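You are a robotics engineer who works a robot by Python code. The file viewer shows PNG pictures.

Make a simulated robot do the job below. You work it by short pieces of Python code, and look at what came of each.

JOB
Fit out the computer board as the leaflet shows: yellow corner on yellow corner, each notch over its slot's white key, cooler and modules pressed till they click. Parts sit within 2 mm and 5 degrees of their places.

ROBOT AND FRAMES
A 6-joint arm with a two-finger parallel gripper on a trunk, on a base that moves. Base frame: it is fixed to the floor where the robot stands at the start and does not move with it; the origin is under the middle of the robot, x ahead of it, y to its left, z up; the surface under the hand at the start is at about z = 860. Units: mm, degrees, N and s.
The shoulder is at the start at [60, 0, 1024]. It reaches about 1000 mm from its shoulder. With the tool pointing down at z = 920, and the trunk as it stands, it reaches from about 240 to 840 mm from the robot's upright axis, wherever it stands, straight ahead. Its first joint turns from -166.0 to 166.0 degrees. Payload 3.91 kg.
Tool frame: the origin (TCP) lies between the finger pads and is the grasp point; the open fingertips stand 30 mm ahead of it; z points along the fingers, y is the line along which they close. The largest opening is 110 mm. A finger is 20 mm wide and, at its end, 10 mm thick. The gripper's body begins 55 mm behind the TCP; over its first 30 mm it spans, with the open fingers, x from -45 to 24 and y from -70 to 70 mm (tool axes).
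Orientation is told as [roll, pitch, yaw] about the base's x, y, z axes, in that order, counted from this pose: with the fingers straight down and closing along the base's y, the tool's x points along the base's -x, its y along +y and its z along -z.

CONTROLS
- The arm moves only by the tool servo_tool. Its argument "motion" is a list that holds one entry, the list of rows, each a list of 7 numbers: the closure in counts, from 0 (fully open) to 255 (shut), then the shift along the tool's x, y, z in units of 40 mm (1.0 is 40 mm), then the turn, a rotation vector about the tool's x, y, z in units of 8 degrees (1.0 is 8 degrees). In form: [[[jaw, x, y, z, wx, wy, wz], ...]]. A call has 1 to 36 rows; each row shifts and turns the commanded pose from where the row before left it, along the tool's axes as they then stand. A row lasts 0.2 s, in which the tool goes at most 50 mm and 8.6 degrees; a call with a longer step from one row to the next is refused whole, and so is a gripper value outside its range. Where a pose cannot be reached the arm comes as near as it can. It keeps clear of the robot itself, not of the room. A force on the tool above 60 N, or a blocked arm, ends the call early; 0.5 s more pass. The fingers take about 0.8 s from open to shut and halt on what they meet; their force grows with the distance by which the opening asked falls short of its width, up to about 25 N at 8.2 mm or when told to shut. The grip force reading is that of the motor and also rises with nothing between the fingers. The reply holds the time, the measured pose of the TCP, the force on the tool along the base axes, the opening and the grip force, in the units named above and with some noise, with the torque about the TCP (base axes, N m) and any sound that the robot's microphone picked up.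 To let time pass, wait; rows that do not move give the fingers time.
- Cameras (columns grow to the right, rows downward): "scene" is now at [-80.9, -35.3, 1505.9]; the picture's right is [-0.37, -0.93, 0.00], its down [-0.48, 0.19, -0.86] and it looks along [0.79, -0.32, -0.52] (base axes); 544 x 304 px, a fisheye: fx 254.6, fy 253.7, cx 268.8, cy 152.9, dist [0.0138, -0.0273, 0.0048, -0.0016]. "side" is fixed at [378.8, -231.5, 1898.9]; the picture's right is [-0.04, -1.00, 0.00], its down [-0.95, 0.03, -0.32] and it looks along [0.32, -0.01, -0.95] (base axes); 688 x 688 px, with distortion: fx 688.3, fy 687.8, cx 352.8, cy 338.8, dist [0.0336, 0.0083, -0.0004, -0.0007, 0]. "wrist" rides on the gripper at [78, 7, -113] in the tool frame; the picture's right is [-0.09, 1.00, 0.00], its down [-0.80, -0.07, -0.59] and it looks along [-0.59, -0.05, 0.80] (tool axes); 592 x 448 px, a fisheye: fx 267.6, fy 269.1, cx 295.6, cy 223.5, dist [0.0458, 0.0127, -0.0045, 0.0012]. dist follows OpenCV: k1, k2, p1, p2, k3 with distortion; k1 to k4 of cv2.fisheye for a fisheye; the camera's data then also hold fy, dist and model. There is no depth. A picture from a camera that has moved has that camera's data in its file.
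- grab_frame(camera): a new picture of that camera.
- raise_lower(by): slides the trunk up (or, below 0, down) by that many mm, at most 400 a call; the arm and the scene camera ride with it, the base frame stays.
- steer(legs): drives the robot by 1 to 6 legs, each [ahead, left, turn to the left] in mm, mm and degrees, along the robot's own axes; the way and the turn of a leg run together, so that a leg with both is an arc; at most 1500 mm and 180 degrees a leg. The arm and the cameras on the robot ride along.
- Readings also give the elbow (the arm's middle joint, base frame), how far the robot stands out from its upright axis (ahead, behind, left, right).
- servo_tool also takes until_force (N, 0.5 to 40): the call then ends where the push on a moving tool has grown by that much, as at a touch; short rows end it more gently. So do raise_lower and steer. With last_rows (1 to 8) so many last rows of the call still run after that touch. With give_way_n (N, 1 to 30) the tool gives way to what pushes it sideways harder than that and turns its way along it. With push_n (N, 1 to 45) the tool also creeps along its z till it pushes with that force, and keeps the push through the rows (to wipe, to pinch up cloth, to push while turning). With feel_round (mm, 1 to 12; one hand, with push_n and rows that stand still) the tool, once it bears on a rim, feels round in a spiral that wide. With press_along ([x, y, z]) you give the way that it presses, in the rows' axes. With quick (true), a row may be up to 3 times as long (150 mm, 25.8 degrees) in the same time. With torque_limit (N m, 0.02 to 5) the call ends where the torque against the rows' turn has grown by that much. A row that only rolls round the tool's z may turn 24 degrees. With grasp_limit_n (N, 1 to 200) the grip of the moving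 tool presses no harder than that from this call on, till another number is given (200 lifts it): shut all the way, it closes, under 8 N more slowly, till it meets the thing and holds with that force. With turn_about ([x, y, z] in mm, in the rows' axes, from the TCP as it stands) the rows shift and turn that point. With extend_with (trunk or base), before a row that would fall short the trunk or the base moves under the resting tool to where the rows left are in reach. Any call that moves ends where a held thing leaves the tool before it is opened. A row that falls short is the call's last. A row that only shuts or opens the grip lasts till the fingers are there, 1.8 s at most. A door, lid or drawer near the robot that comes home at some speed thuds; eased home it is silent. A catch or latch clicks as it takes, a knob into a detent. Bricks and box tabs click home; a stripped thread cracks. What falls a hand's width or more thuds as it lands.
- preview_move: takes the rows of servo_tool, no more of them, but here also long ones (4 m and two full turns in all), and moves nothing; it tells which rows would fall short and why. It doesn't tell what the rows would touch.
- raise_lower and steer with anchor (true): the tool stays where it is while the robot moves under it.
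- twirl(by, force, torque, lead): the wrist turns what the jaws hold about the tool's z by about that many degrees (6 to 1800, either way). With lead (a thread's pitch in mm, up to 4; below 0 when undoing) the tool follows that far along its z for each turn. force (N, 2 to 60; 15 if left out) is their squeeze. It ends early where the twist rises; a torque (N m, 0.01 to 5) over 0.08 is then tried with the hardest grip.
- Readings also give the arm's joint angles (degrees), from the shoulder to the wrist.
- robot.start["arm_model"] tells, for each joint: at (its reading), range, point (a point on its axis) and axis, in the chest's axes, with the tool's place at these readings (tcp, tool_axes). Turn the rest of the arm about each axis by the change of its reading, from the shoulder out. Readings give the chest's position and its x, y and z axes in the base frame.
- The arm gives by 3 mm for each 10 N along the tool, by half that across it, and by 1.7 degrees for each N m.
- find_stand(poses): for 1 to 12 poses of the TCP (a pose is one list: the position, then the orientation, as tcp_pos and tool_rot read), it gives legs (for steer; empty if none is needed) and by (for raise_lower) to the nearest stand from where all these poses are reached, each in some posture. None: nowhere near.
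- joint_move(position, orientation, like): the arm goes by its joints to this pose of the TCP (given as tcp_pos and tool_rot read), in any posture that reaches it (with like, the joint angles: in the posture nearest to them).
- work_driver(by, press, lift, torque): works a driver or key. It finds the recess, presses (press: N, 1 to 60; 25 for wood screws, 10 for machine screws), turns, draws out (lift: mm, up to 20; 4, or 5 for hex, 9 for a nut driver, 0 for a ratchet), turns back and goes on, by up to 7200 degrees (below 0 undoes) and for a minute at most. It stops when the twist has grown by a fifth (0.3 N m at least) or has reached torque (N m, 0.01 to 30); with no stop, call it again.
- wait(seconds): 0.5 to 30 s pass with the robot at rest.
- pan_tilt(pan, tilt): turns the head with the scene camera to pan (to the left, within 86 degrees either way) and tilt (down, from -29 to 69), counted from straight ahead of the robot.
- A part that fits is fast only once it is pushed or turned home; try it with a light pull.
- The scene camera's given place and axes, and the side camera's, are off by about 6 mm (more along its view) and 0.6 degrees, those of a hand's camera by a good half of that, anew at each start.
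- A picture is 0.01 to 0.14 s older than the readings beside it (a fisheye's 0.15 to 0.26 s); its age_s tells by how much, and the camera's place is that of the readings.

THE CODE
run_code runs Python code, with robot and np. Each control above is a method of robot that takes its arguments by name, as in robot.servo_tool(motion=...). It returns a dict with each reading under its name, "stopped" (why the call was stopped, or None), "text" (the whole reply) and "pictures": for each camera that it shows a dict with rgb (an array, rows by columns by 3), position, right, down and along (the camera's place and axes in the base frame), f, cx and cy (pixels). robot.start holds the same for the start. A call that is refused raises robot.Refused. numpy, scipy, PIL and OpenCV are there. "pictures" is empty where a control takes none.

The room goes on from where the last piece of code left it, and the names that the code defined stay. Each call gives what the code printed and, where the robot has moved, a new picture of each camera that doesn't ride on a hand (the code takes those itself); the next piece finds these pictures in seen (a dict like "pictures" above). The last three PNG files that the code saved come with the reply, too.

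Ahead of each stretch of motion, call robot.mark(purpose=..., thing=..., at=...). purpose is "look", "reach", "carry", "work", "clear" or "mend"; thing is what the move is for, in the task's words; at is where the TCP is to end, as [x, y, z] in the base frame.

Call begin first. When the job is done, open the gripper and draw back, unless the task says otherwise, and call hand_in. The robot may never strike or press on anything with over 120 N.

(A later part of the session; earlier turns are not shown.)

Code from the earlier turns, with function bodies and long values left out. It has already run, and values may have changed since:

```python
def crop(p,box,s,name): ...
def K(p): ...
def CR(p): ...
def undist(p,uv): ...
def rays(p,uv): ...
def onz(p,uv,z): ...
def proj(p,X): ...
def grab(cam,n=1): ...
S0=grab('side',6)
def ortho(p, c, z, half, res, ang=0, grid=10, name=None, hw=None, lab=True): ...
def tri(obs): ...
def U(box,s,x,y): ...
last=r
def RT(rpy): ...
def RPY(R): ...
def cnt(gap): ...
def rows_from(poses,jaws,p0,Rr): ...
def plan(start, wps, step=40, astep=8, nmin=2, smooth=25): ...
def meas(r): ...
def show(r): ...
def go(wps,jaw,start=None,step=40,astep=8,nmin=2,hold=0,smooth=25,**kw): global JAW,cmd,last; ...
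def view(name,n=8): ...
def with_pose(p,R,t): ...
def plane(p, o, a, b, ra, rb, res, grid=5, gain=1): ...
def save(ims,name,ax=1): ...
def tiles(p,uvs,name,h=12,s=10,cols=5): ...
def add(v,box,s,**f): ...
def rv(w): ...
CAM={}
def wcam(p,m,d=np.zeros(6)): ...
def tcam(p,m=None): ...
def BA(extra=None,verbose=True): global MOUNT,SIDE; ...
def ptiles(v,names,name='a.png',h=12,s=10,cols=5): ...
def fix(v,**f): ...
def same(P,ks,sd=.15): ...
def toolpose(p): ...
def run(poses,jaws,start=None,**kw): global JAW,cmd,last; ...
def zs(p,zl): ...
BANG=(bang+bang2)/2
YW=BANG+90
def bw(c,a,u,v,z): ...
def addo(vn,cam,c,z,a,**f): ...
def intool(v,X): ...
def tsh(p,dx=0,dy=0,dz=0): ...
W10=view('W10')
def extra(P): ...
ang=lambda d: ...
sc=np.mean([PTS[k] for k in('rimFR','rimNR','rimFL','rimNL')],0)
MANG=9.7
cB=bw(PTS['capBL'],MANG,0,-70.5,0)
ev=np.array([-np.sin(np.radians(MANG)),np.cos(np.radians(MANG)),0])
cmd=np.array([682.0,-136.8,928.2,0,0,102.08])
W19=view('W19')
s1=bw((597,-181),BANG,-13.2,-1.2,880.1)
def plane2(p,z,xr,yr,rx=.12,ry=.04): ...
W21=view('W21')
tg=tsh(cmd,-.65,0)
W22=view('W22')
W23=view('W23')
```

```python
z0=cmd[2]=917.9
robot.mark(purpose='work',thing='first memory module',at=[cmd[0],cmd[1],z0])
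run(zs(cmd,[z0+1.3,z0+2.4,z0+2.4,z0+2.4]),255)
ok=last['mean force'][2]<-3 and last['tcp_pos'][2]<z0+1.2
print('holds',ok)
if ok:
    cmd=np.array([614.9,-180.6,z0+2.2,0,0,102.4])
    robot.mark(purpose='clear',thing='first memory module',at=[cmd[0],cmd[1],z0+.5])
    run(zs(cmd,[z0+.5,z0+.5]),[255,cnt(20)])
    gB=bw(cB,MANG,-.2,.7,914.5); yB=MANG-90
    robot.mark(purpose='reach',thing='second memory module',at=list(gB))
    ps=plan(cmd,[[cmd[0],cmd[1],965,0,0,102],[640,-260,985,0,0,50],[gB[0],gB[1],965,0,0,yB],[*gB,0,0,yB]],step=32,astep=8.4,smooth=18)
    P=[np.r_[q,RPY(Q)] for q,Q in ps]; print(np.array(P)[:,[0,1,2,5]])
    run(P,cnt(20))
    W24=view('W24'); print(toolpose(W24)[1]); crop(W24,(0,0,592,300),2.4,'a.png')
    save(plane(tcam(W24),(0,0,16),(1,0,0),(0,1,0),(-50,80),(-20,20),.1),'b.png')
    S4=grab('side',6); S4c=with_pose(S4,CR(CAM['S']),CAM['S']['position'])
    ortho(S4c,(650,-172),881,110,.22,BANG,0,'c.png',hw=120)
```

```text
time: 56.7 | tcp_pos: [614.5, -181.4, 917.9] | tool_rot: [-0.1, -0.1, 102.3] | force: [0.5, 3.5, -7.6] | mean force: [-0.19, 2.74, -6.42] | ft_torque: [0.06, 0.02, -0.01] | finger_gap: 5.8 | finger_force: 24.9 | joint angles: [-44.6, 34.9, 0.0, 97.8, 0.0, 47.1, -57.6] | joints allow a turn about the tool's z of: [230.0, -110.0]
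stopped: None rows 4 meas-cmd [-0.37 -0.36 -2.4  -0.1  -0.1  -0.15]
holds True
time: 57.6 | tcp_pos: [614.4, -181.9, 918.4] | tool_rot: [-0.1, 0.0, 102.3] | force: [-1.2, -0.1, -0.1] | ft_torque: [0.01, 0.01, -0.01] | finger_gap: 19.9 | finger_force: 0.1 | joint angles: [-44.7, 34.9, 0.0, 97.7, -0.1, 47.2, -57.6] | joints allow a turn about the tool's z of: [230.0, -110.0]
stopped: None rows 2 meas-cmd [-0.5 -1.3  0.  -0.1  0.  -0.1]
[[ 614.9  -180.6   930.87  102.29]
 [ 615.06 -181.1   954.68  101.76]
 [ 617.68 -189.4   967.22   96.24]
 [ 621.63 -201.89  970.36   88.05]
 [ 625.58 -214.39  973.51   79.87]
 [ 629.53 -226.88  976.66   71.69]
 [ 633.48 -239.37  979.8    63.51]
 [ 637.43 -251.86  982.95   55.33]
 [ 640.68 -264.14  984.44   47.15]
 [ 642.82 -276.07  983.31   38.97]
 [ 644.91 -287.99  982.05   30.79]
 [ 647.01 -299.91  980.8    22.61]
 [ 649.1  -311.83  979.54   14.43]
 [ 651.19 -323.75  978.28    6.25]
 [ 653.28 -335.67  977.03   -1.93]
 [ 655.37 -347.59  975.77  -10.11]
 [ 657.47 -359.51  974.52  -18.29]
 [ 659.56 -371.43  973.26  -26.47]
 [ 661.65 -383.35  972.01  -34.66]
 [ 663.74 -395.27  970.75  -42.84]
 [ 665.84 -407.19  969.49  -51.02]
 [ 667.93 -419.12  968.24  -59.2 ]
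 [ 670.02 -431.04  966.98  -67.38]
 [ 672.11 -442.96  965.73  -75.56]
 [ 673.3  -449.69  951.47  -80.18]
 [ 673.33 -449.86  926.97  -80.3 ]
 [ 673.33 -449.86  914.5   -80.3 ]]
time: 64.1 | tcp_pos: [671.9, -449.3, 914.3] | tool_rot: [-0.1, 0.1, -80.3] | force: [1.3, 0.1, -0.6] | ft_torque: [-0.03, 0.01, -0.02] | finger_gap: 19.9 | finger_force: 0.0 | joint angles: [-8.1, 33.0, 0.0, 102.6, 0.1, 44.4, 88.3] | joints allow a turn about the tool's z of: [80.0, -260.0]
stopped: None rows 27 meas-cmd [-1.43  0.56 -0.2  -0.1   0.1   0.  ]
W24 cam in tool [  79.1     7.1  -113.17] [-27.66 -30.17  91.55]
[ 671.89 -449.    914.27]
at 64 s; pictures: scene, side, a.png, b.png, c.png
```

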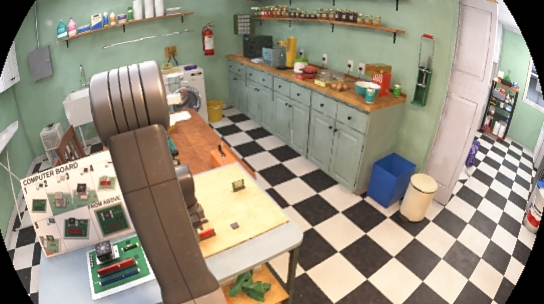

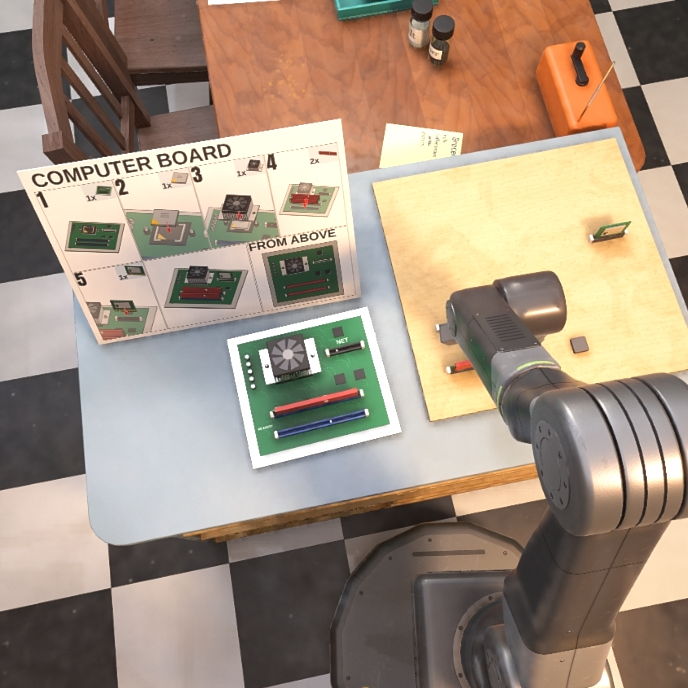

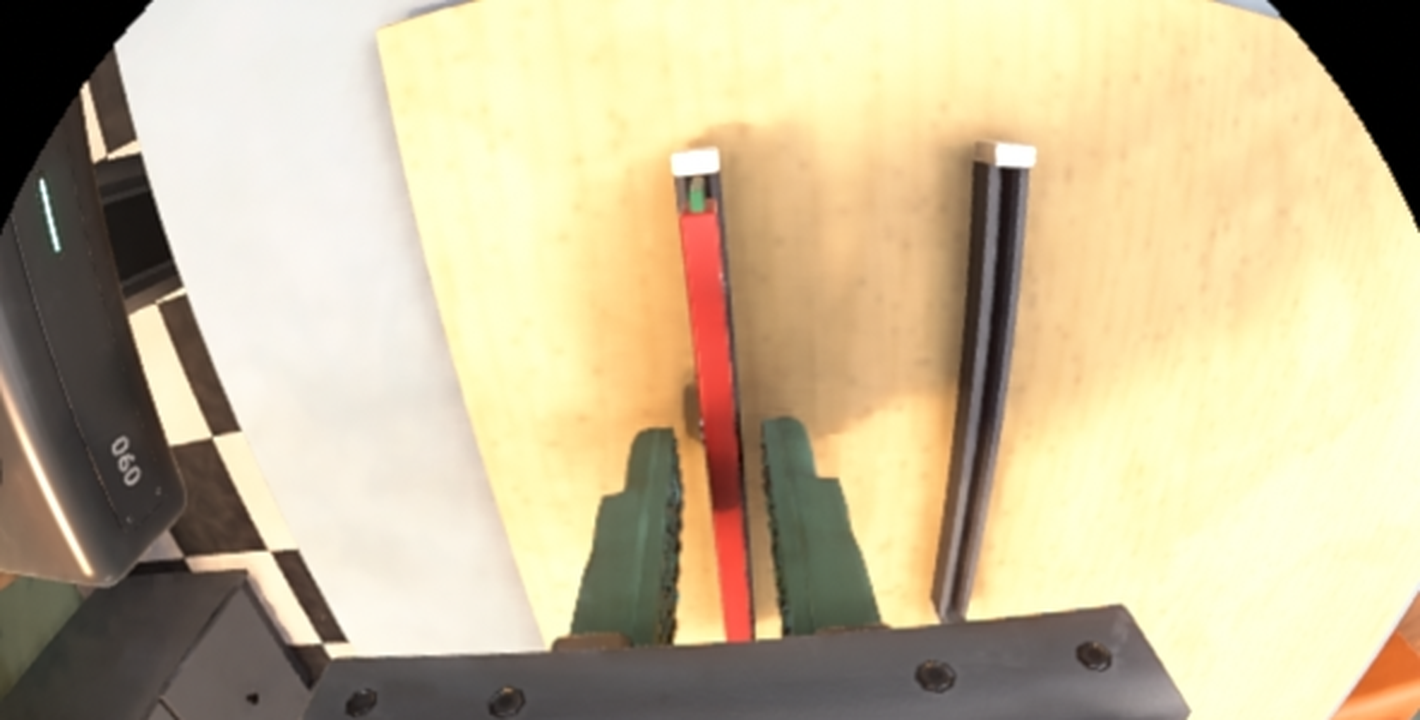

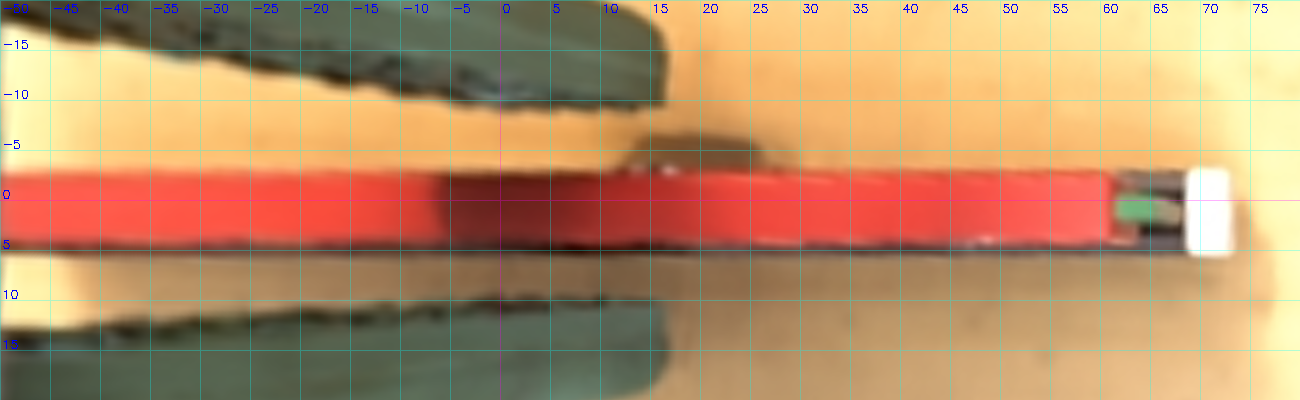

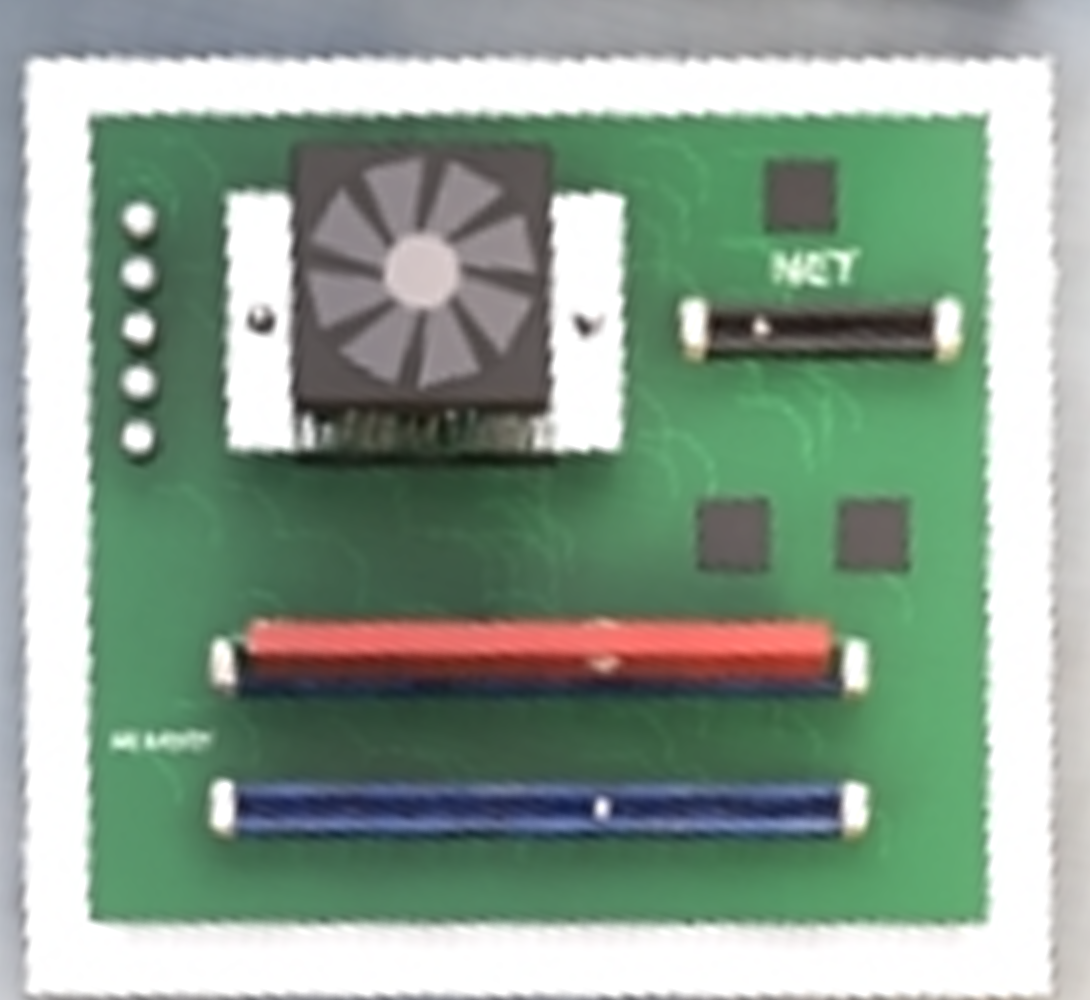

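```python
tg=tsh(cmd,0,.7)
robot.mark(purpose='reach',thing='second memory module',at=list(tg[:3]))
run([tg,tg],[cnt(20),255])
assert 4<last['finger_gap']<8
W25=view('W25'); print(toolpose(W25)[1])
cmd[:2]+=[-.8,.4]
tg=tsh([s1[0],s1[1],936,0,0,YW+.05],1.1,.4); print(tg)
robot.mark(purpose='carry',thing='second memory module',at=list(tg[:3]))
P=zs(cmd,[919,927]); st=P[-1]
P+=[np.r_[q,RPY(Q)] for q,Q in plan(st,[[st[0],st[1],972,0,0,st[5]],[630,-310,985,0,0,20],[tg[0],tg[1],978,0,0,YW],tg],step=30,astep=8.4,smooth=15)]
run(P,255)
W26=view('W26'); print(toolpose(W26)[1]); crop(W26,(0,0,592,300),2.4,'a.png')
zz=toolpose(W26)[1][2]-880.1
save([plane(tcam(w),(0,0,z),(1,0,0),(0,1,0),(-20,80),(-10,10),.08) for w,z in ((W25,39),(W26,16),(W26,47),(W26,zz-2))],'b.png',0)
save([plane2(tcam(W26),16,(-80,80),(-6,6)),plane2(tcam(W26),zz,(-80,80),(-7,7)),plane2(tcam(W26),zz+8.7,(-80,110),(15,30),rx=.12*190/160)[:,:1334]],'c.png',0)
```

```text
time: 65.0 | tcp_pos: [673.3, -449.0, 913.8] | tool_rot: [-0.1, 0.1, -80.3] | force: [0.3, 0.4, 0.6] | ft_torque: [-0.02, -0.01, 0.02] | finger_gap: 5.8 | finger_force: 25.2 | joint angles: [-8.1, 33.2, 0.0, 102.4, 0.1, 44.4, 88.3] | joints allow a turn about the tool's z of: [80.0, -260.0]
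stopped: None rows 2 meas-cmd [-0.72  0.75 -0.7  -0.1   0.1   0.  ]
W25 cam in tool [  79.52    6.97 -112.47] [-27.64 -30.13  91.45]
[ 673.24 -448.47  913.4 ]
[ 584.21 -186.15  936.      0.      0.    102.38]
time: 71.7 | tcp_pos: [583.8, -186.2, 935.1] | tool_rot: [0.0, 0.0, 102.2] | force: [0.2, -0.5, 0.1] | ft_torque: [-0.02, 0.03, 0.0] | finger_gap: 5.7 | finger_force: 25.1 | joint angles: [-47.1, 30.6, 0.0, 101.6, 0.0, 47.8, -55.1] | joints allow a turn about the tool's z of: [220.0, -110.0]
stopped: None rows 29 meas-cmd [-0.41 -0.05 -0.9   0.    0.   -0.18]
W26 cam in tool [  78.28    6.08 -113.3 ] [-27.61 -30.19  91.48]
[ 584.26 -186.    935.12]
at 72 s; pictures: scene, side, a.png, b.png, c.png
```

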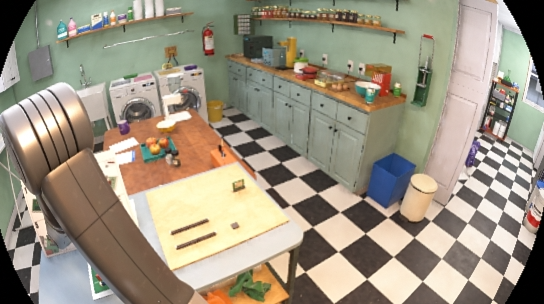

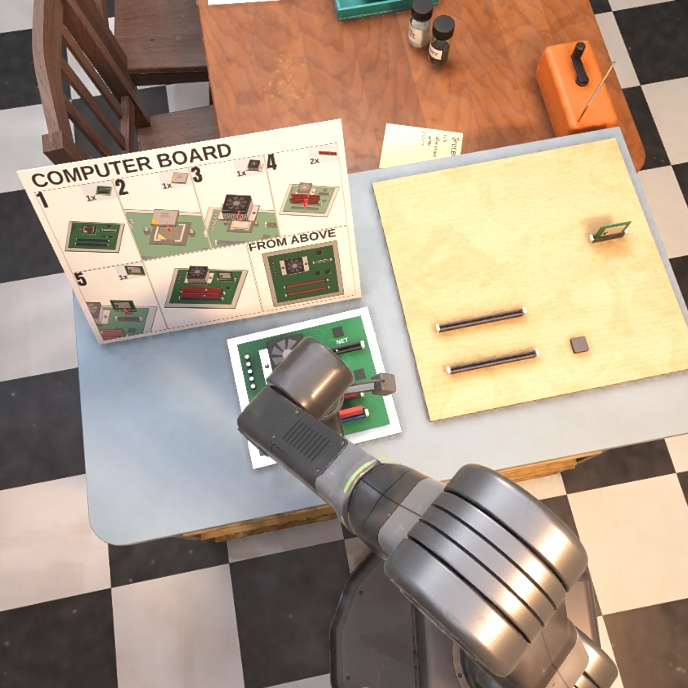

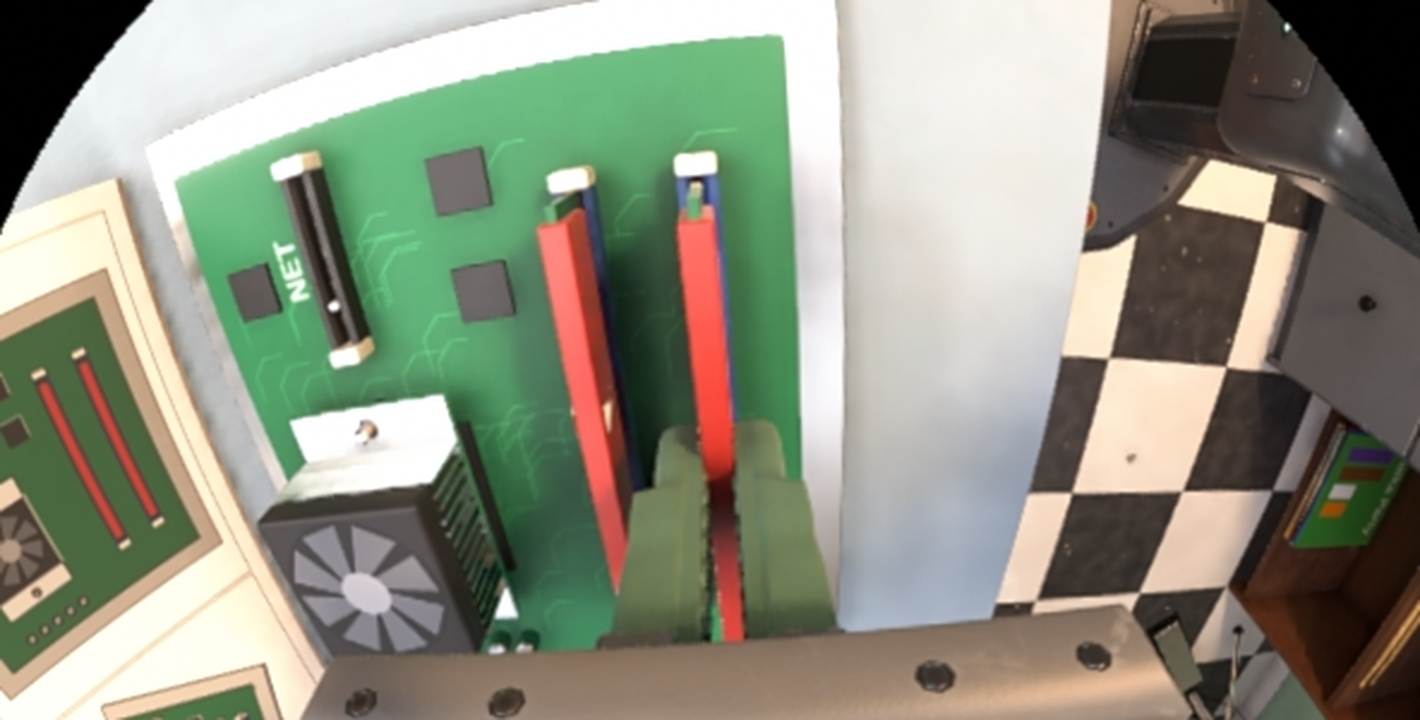

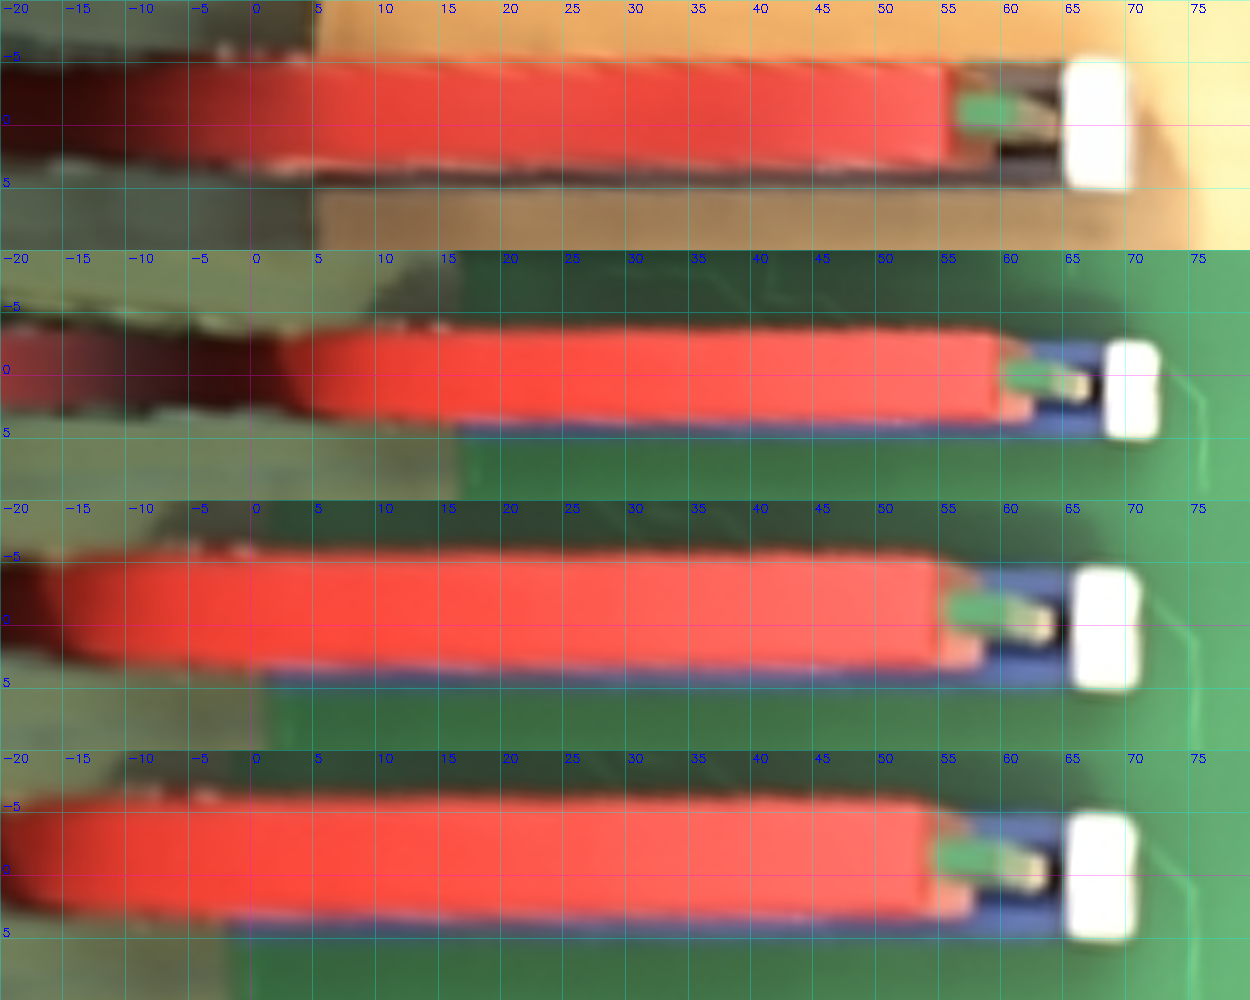

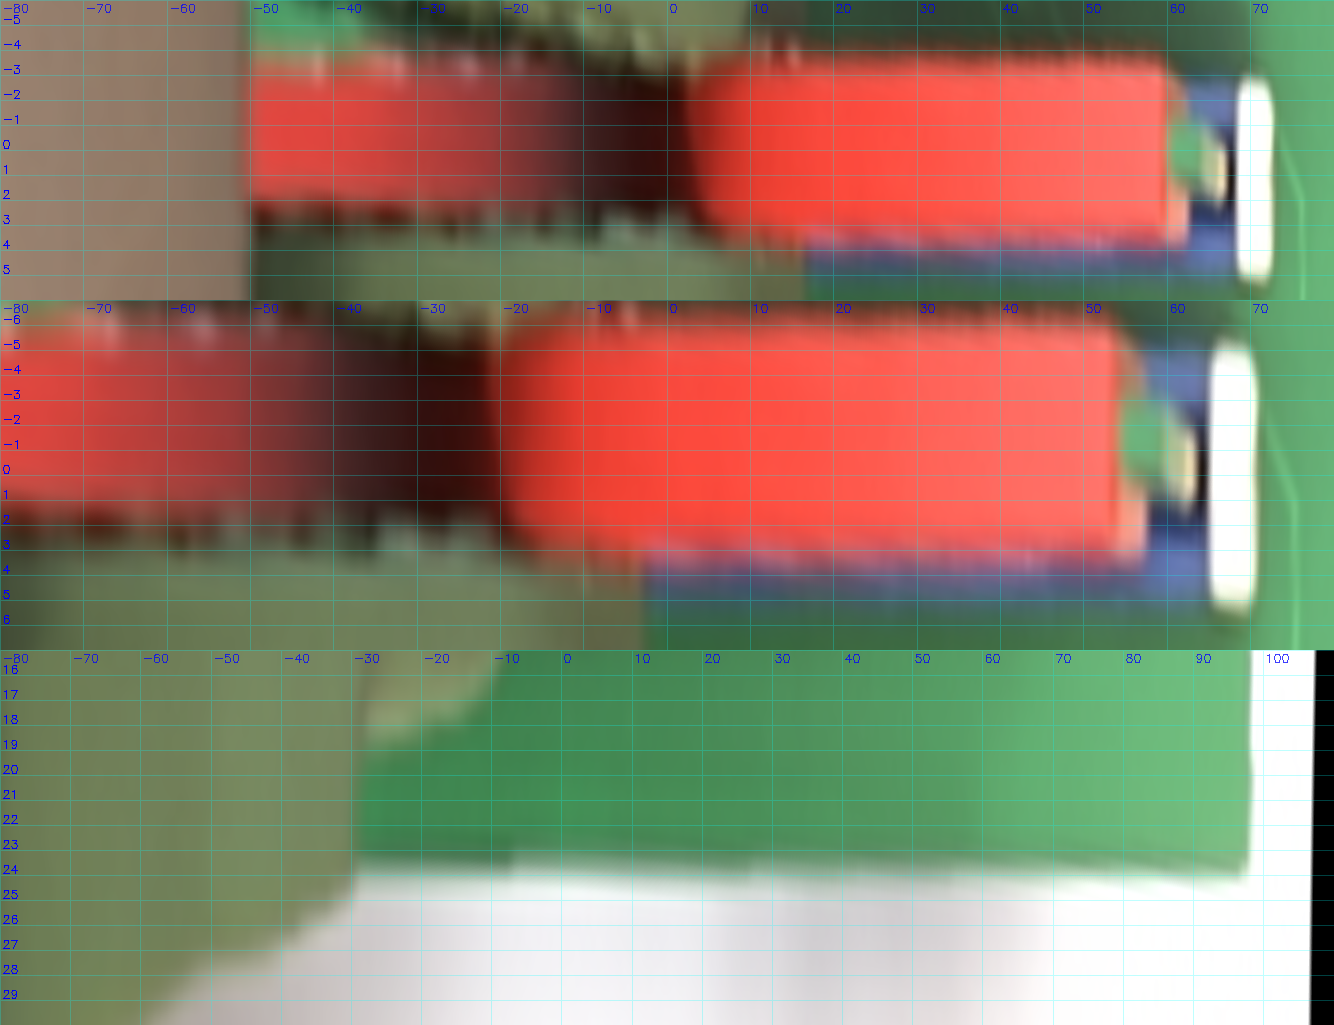

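```python
cmd[2]=935.1
tg=tsh(cmd,-.2,.15)
robot.mark(purpose='carry',thing='second memory module',at=[tg[0],tg[1],921.5])
run(zs(tg,[933,930.7,928.7,927,925.5,924,922.5,921]),255,until_force=8)
if last['tcp_pos'][2]<923.8:
    robot.mark(purpose='work',thing='second memory module',at=[tg[0],tg[1],917.5])
    run(zs(cmd,list(np.arange(cmd[2]-2,901,-2.))),255,until_force=32)
W27=view('W27'); print(toolpose(W27)[1])
save([plane(tcam(w),(0,0,z),(1,0,0),(0,1,0),(-20,80),(-12,12),.08) for w,z in ((W27,16),(W27,39),(W23,39))],'b.png',0)
```

```text
time: 73.6 | tcp_pos: [584.0, -186.2, 924.9] | tool_rot: [-0.1, -0.1, 102.2] | force: [-0.9, 0.4, 7.1] | ft_torque: [0.0, 0.02, -0.02] | finger_gap: 5.7 | finger_force: 25.1 | joint angles: [-47.0, 31.9, 0.0, 102.0, 0.0, 45.9, -55.3] | joints allow a turn about the tool's z of: [220.0, -110.0]
stopped: None rows 8 meas-cmd [-0.02 -0.21  3.9  -0.1  -0.1  -0.18]
W27 cam in tool [  79.44    5.77 -112.35] [-27.55 -30.16  91.41]
[ 584.74 -186.58  924.41]
at 74 s; pictures: scene, side, b.png
```

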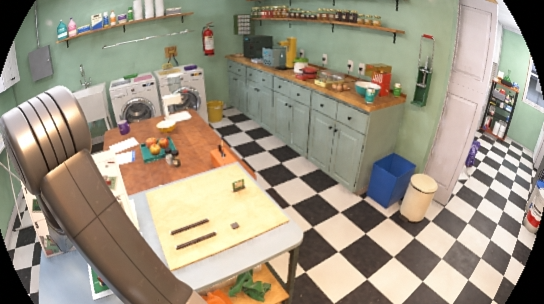

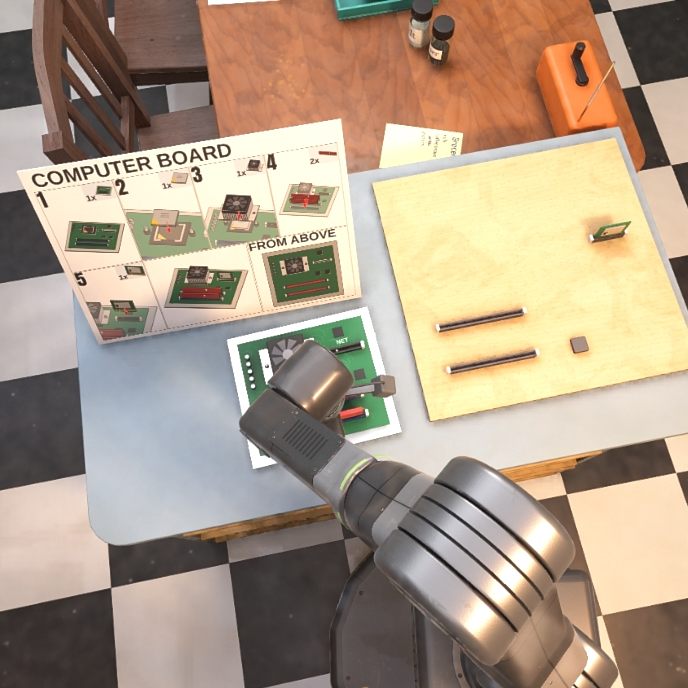

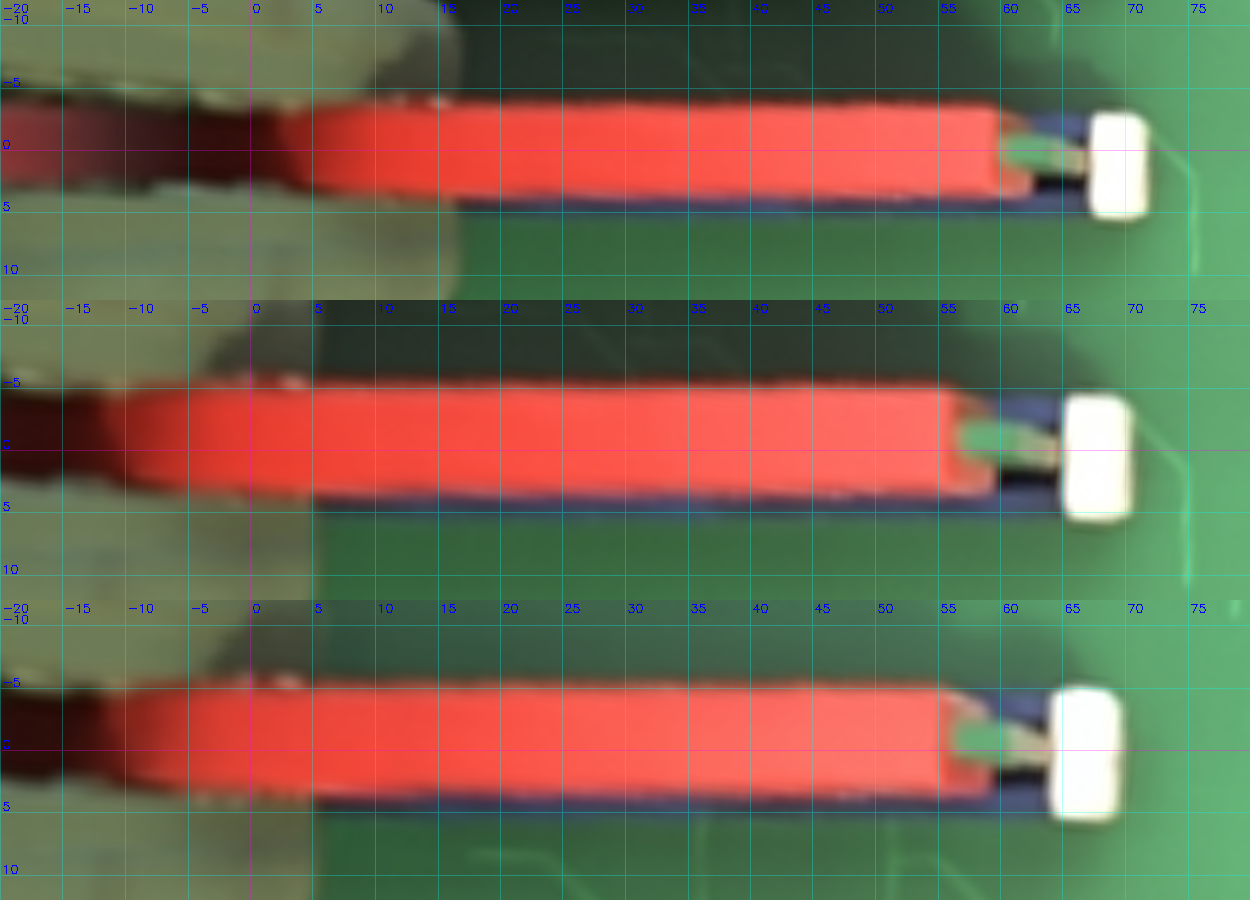

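```python
tg=tsh(cmd,0,.3)
robot.mark(purpose='work',thing='second memory module',at=[tg[0],tg[1],917.5])
run(zs(tg,list(np.arange(919.5,900,-2.))),255,until_force=26)
W28=view('W28'); print(toolpose(W28)[1])
save([plane(tcam(w),(0,0,z),(1,0,0),(0,1,0),(-20,80),(-12,12),.08) for w,z in ((W28,16),(W28,39),(W23,39))],'b.png',0)
crop(S0,(580,210,645,255),16,'a.png'); crop(W10,(345,0,415,40),14,'c.png')
```

```text
time: 76.1 | tcp_pos: [584.5, -186.3, 914.5] | tool_rot: [-0.3, -0.2, 102.4] | force: [-1.1, -1.4, 31.2] | ft_torque: [-0.03, 0.04, -0.03] | finger_gap: 5.9 | finger_force: 24.9 | joint angles: [-47.0, 33.2, 0.0, 102.4, 0.0, 44.0, -55.2] | joints allow a turn about the tool's z of: [220.0, -110.0] | heard: snap
stopped: None rows 10 meas-cmd [ 0.78 -0.25 13.   -0.3  -0.2   0.02]
W28 cam in tool [  78.87    6.8  -113.31] [-27.51 -30.19  91.66]
[ 584.81 -186.52  914.48]
at 76 s; pictures: scene, side, b.png, a.png, c.png
```

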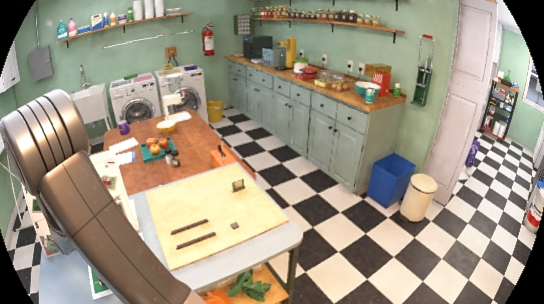

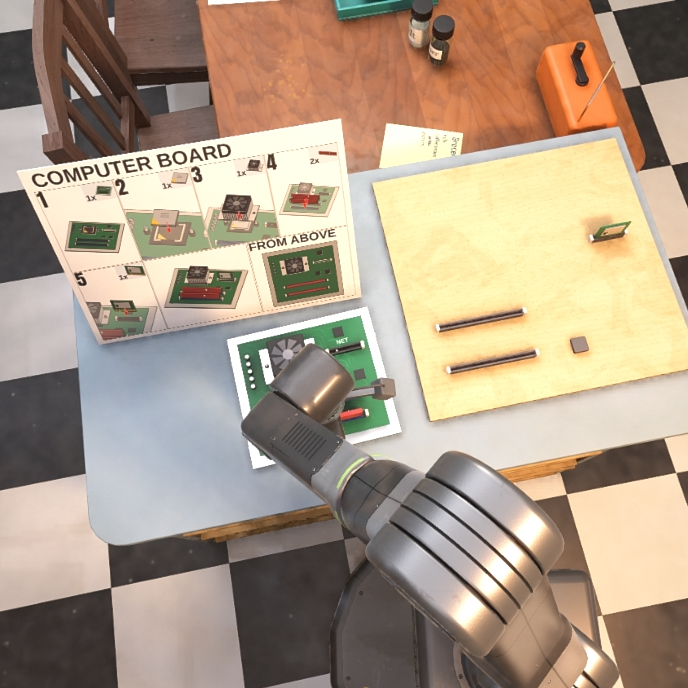

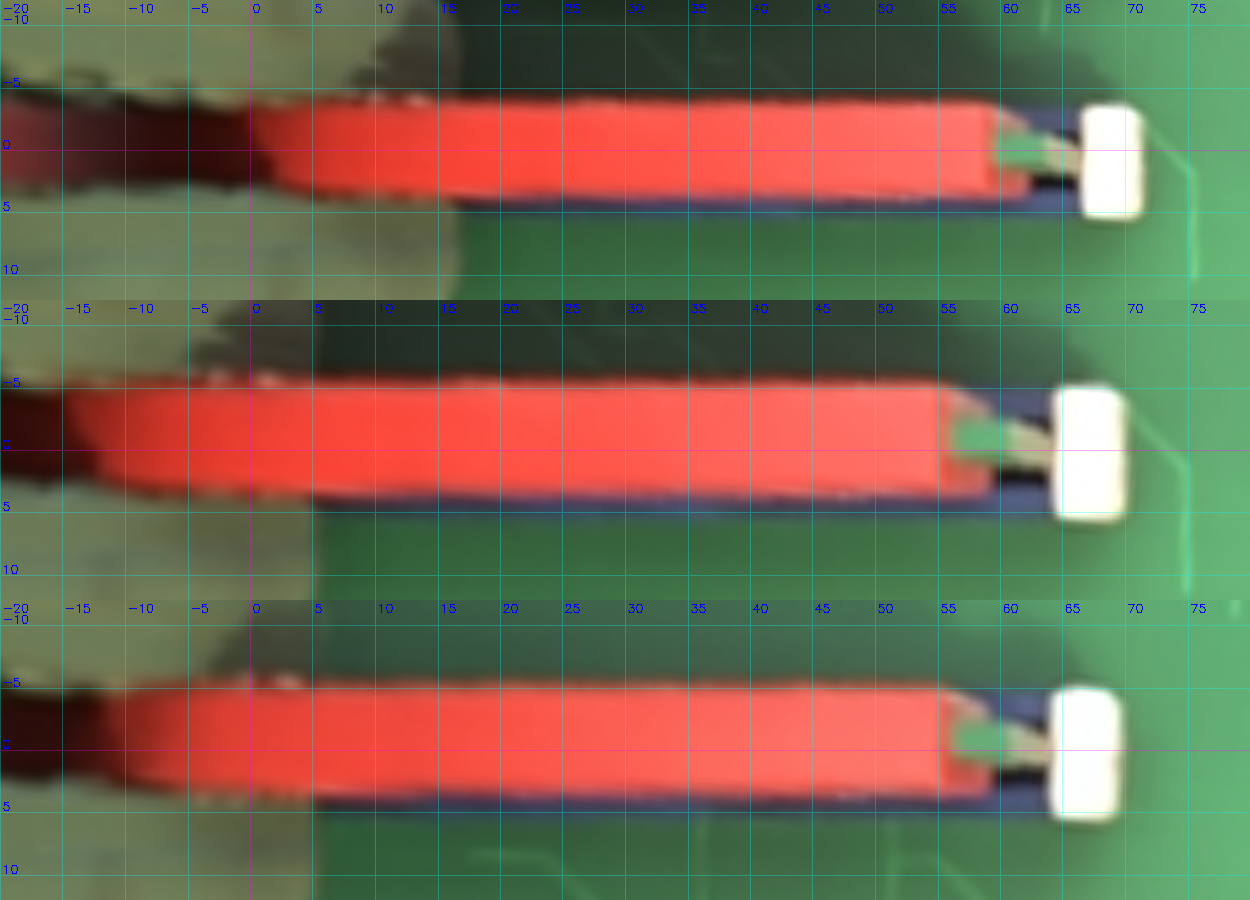

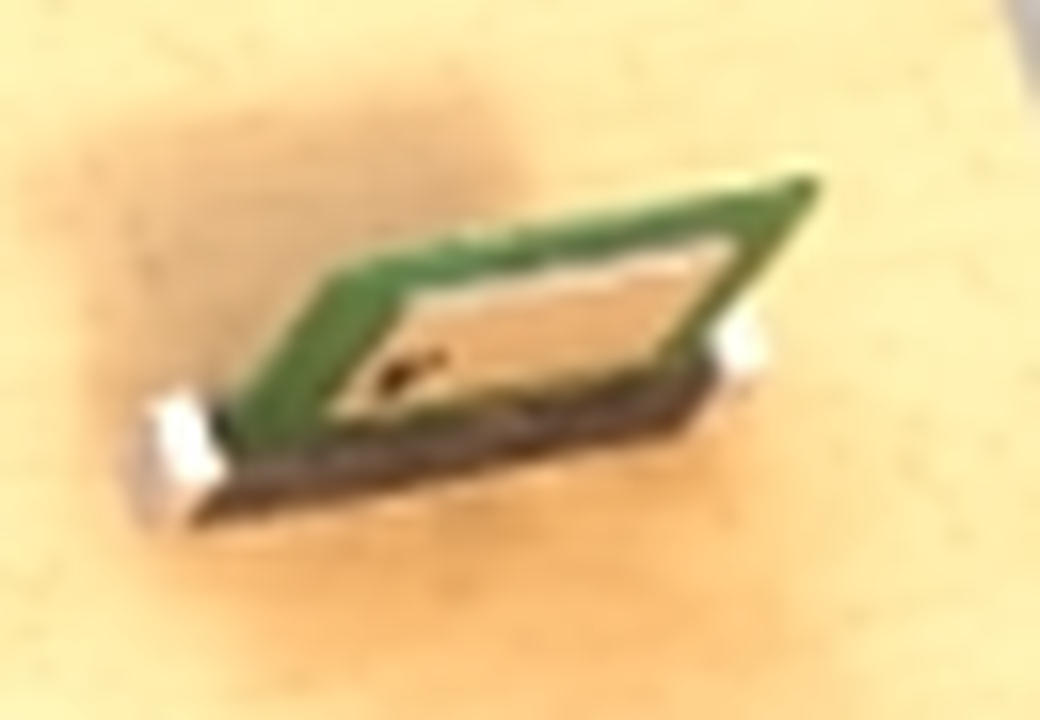

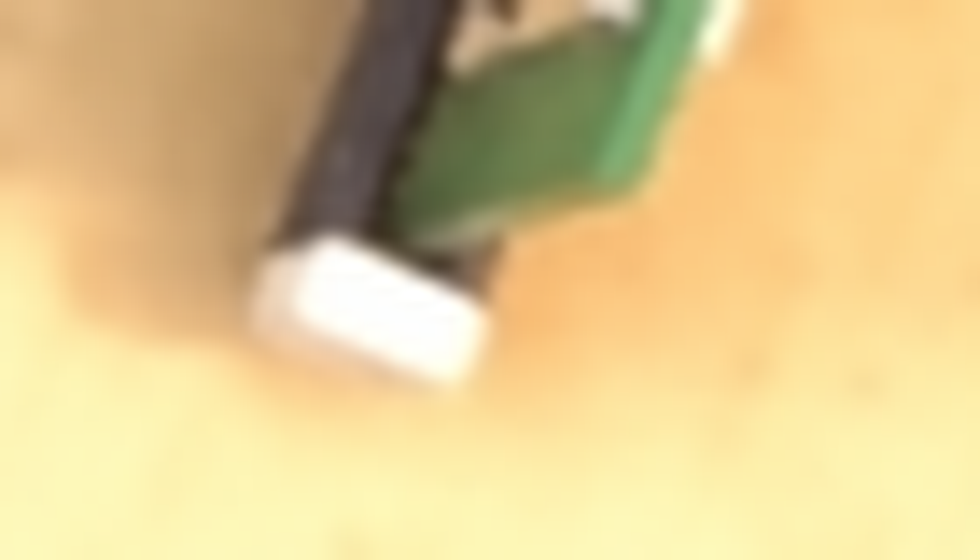

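```python
z0=914.5
robot.mark(purpose='work',thing='second memory module',at=[cmd[0],cmd[1],z0])
run(zs(cmd,[907,912,z0+.8,z0+2.3,z0+2.3,z0+2.3]),255)
a=tri([(CAM['S'],U((580,210),16,335,275)),(CAM['W10'],U((345,0),14,620,185))]);print('TL',a)
b=tri([(CAM['S'],U((580,210),16,188,440)),(CAM['W10'],U((345,0),14,392,310))]);print('cap',b)
print(onz(CAM['S'],[U((580,210),16,335,275),U((580,210),16,820,178)],a[0][2]),onz(CAM['S'],[U((580,210),16,188,440),U((580,210),16,737,338)],878.5),onz(CAM['W10'],U((345,0),14,392,310),878.5))
cN=bw(onz(CAM['W10'],U((345,0),14,392,310),878.5)[0],MANG,0,-28.5,0); print(cN)
save(plane(CAM['S'],bw(cN,MANG,-1,0,0),ev,(0,0,1),(40,-40),(920,860),.1),'a.png')
sN0=bw(sc,BANG,0,-85,880)
save([ortho(CAM[v],sN0,882,12,.08,BANG,5,hw=40) for v in('W20','W6','S')],'b.png',0)
```

```text
time: 77.4 | tcp_pos: [584.7, -186.2, 914.5] | tool_rot: [0.1, -0.1, 102.2] | force: [-0.6, -0.2, -10.3] | mean force: [-0.51, 0.01, -10.37] | ft_torque: [0.04, 0.07, 0.01] | finger_gap: 5.7 | finger_force: 24.8 | joint angles: [-47.0, 33.0, 0.0, 102.5, 0.2, 44.5, -55.4] | joints allow a turn about the tool's z of: [220.0, -110.0]
stopped: None rows 6 meas-cmd [ 0.98 -0.15 -2.3   0.1  -0.1  -0.18]
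TL (array([ 877.79, -633.04,  913.94]), [array([ 0.1, -0. ]), array([-0.2,  0.1])])
cap (array([ 877.08, -629.62,  879.62]), [array([-0., -0.]), array([ 0., -0.])])
[[ 877.79 -632.9   913.94]
 [ 886.64 -681.83  913.94]] [[ 877.63 -630.09  878.5 ]
 [ 887.06 -687.09  878.5 ]] [[ 876.88 -629.84  878.5 ]]
[ 881.69 -657.93    0.  ]
at 77 s; pictures: scene, side, a.png, b.png
```

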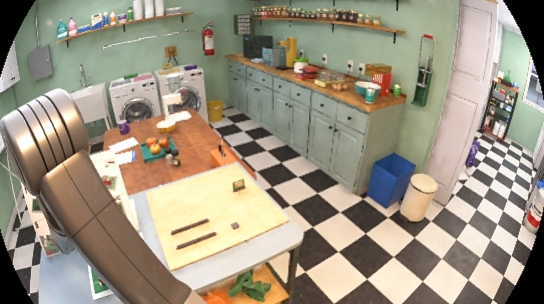

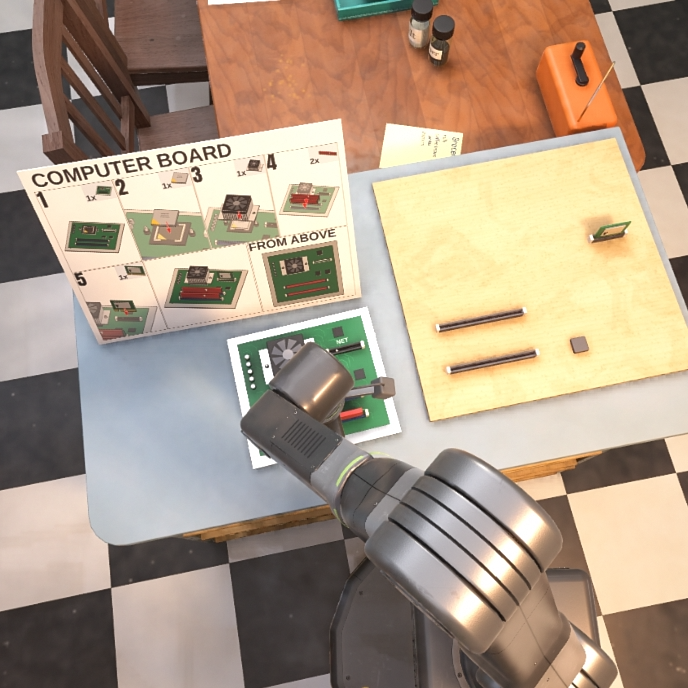

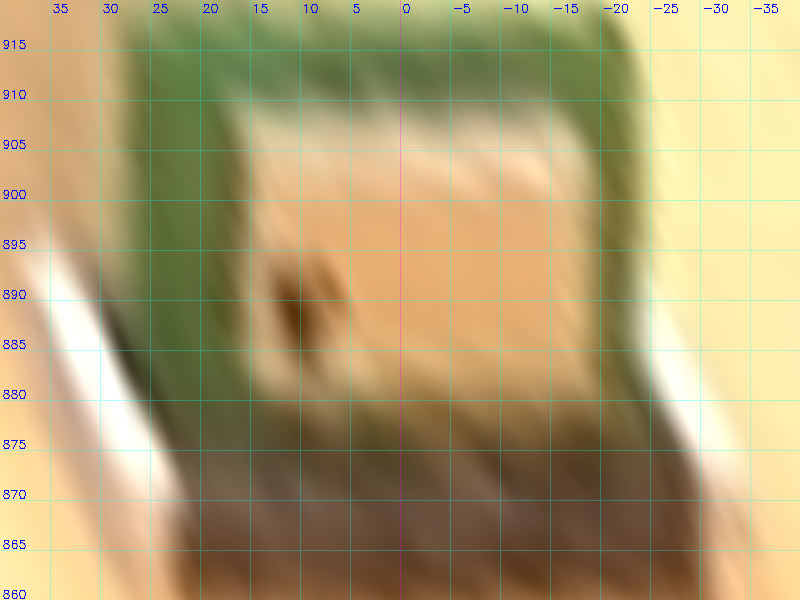

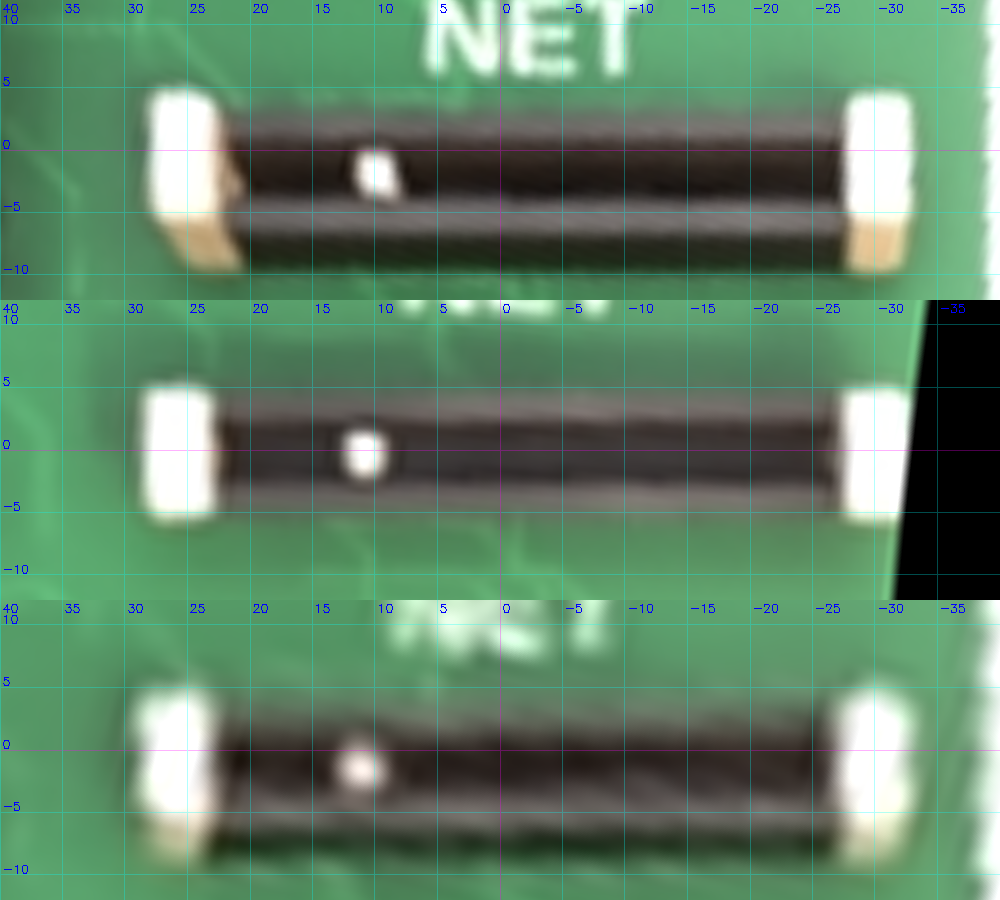

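```python
cmd=np.array([584.6,-186.3,917.8,0,0,102.35])
robot.mark(purpose='clear',thing='second memory module',at=[cmd[0],cmd[1],915])
run(zs(cmd,[915,915]),[255,cnt(17)])
gN=np.array([881.7,-657.8,920]); yN=MANG+90
robot.mark(purpose='reach',thing='network card',at=list(gN))
ps=plan(cmd,[[cmd[0],cmd[1],970,0,0,102.3],[gN[0],gN[1],990,0,0,yN],[*gN,0,0,yN]],step=40,smooth=22)
P=[np.r_[q,RPY(Q)] for q,Q in ps]; print(np.array(P)[:,:3])
print(robot.preview_move(motion=[rows_from(ps,[cnt(24)]*len(ps),cmd[:3],RT(cmd[3:]))])['text'])
run(P,[cnt(17)]*3+[cnt(24)]*(len(P)-3))
W29=view('W29'); print(toolpose(W29)[1]); crop(W29,(0,0,592,300),2.4,'a.png')
save([plane(tcam(W29),(0,0,z),(1,0,0),(0,1,0),(-45,45),(-14,14),.08) for z in(6,41)],'b.png',0)
S5=grab('side',6); S5c=with_pose(S5,CR(CAM['S']),CAM['S']['position'])
ortho(S5c,(650,-172),881,110,.22,BANG,0,'c.png',hw=120)
```

```text
time: 78.3 | tcp_pos: [585.6, -186.1, 915.7] | tool_rot: [0.1, -0.1, 102.2] | force: [-0.1, -0.4, -0.4] | ft_torque: [0.01, 0.0, 0.0] | finger_gap: 17.0 | finger_force: 0.0 | joint angles: [-47.0, 33.0, 0.0, 102.3, 0.2, 44.7, -55.4] | joints allow a turn about the tool's z of: [220.0, -110.0]
stopped: None rows 2 meas-cmd [ 1.    0.2   0.7   0.1  -0.1  -0.15]
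[[ 584.6  -186.3   930.69]
 [ 585.93 -188.41  959.68]
 [ 601.28 -212.78  971.12]
 [ 622.18 -245.95  972.53]
 [ 643.09 -279.12  973.94]
 [ 663.99 -312.29  975.34]
 [ 684.89 -345.46  976.75]
 [ 705.79 -378.63  978.16]
 [ 726.69 -411.81  979.57]
 [ 747.6  -444.98  980.97]
 [ 768.5  -478.15  982.38]
 [ 789.4  -511.32  983.79]
 [ 810.3  -544.49  985.19]
 [ 831.2  -577.66  986.6 ]
 [ 852.11 -610.84  988.01]
 [ 872.74 -643.59  988.9 ]
 [ 881.7  -657.8   967.08]
 [ 881.7  -657.8   935.69]
 [ 881.7  -657.8   920.  ]]
every row is in reach
time: 83.2 | tcp_pos: [881.5, -659.1, 919.2] | tool_rot: [0.1, 0.0, 99.9] | force: [0.3, 0.3, -0.2] | ft_torque: [0.01, -0.03, 0.01] | finger_gap: 24.0 | finger_force: 0.0 | joint angles: [13.4, 57.2, 0.0, 53.3, -0.2, 69.4, -113.2] | joints allow a turn about the tool's z of: [280.0, -60.0]
stopped: None rows 19 meas-cmd [-0.2 -1.3 -0.8  0.1  0.   0.2]
W29 cam in tool [  77.06    7.66 -113.39] [-27.37 -30.07  91.64]
[ 881.24 -658.67  919.11]
at 83 s; pictures: scene, side, a.png, b.png, c.png
```

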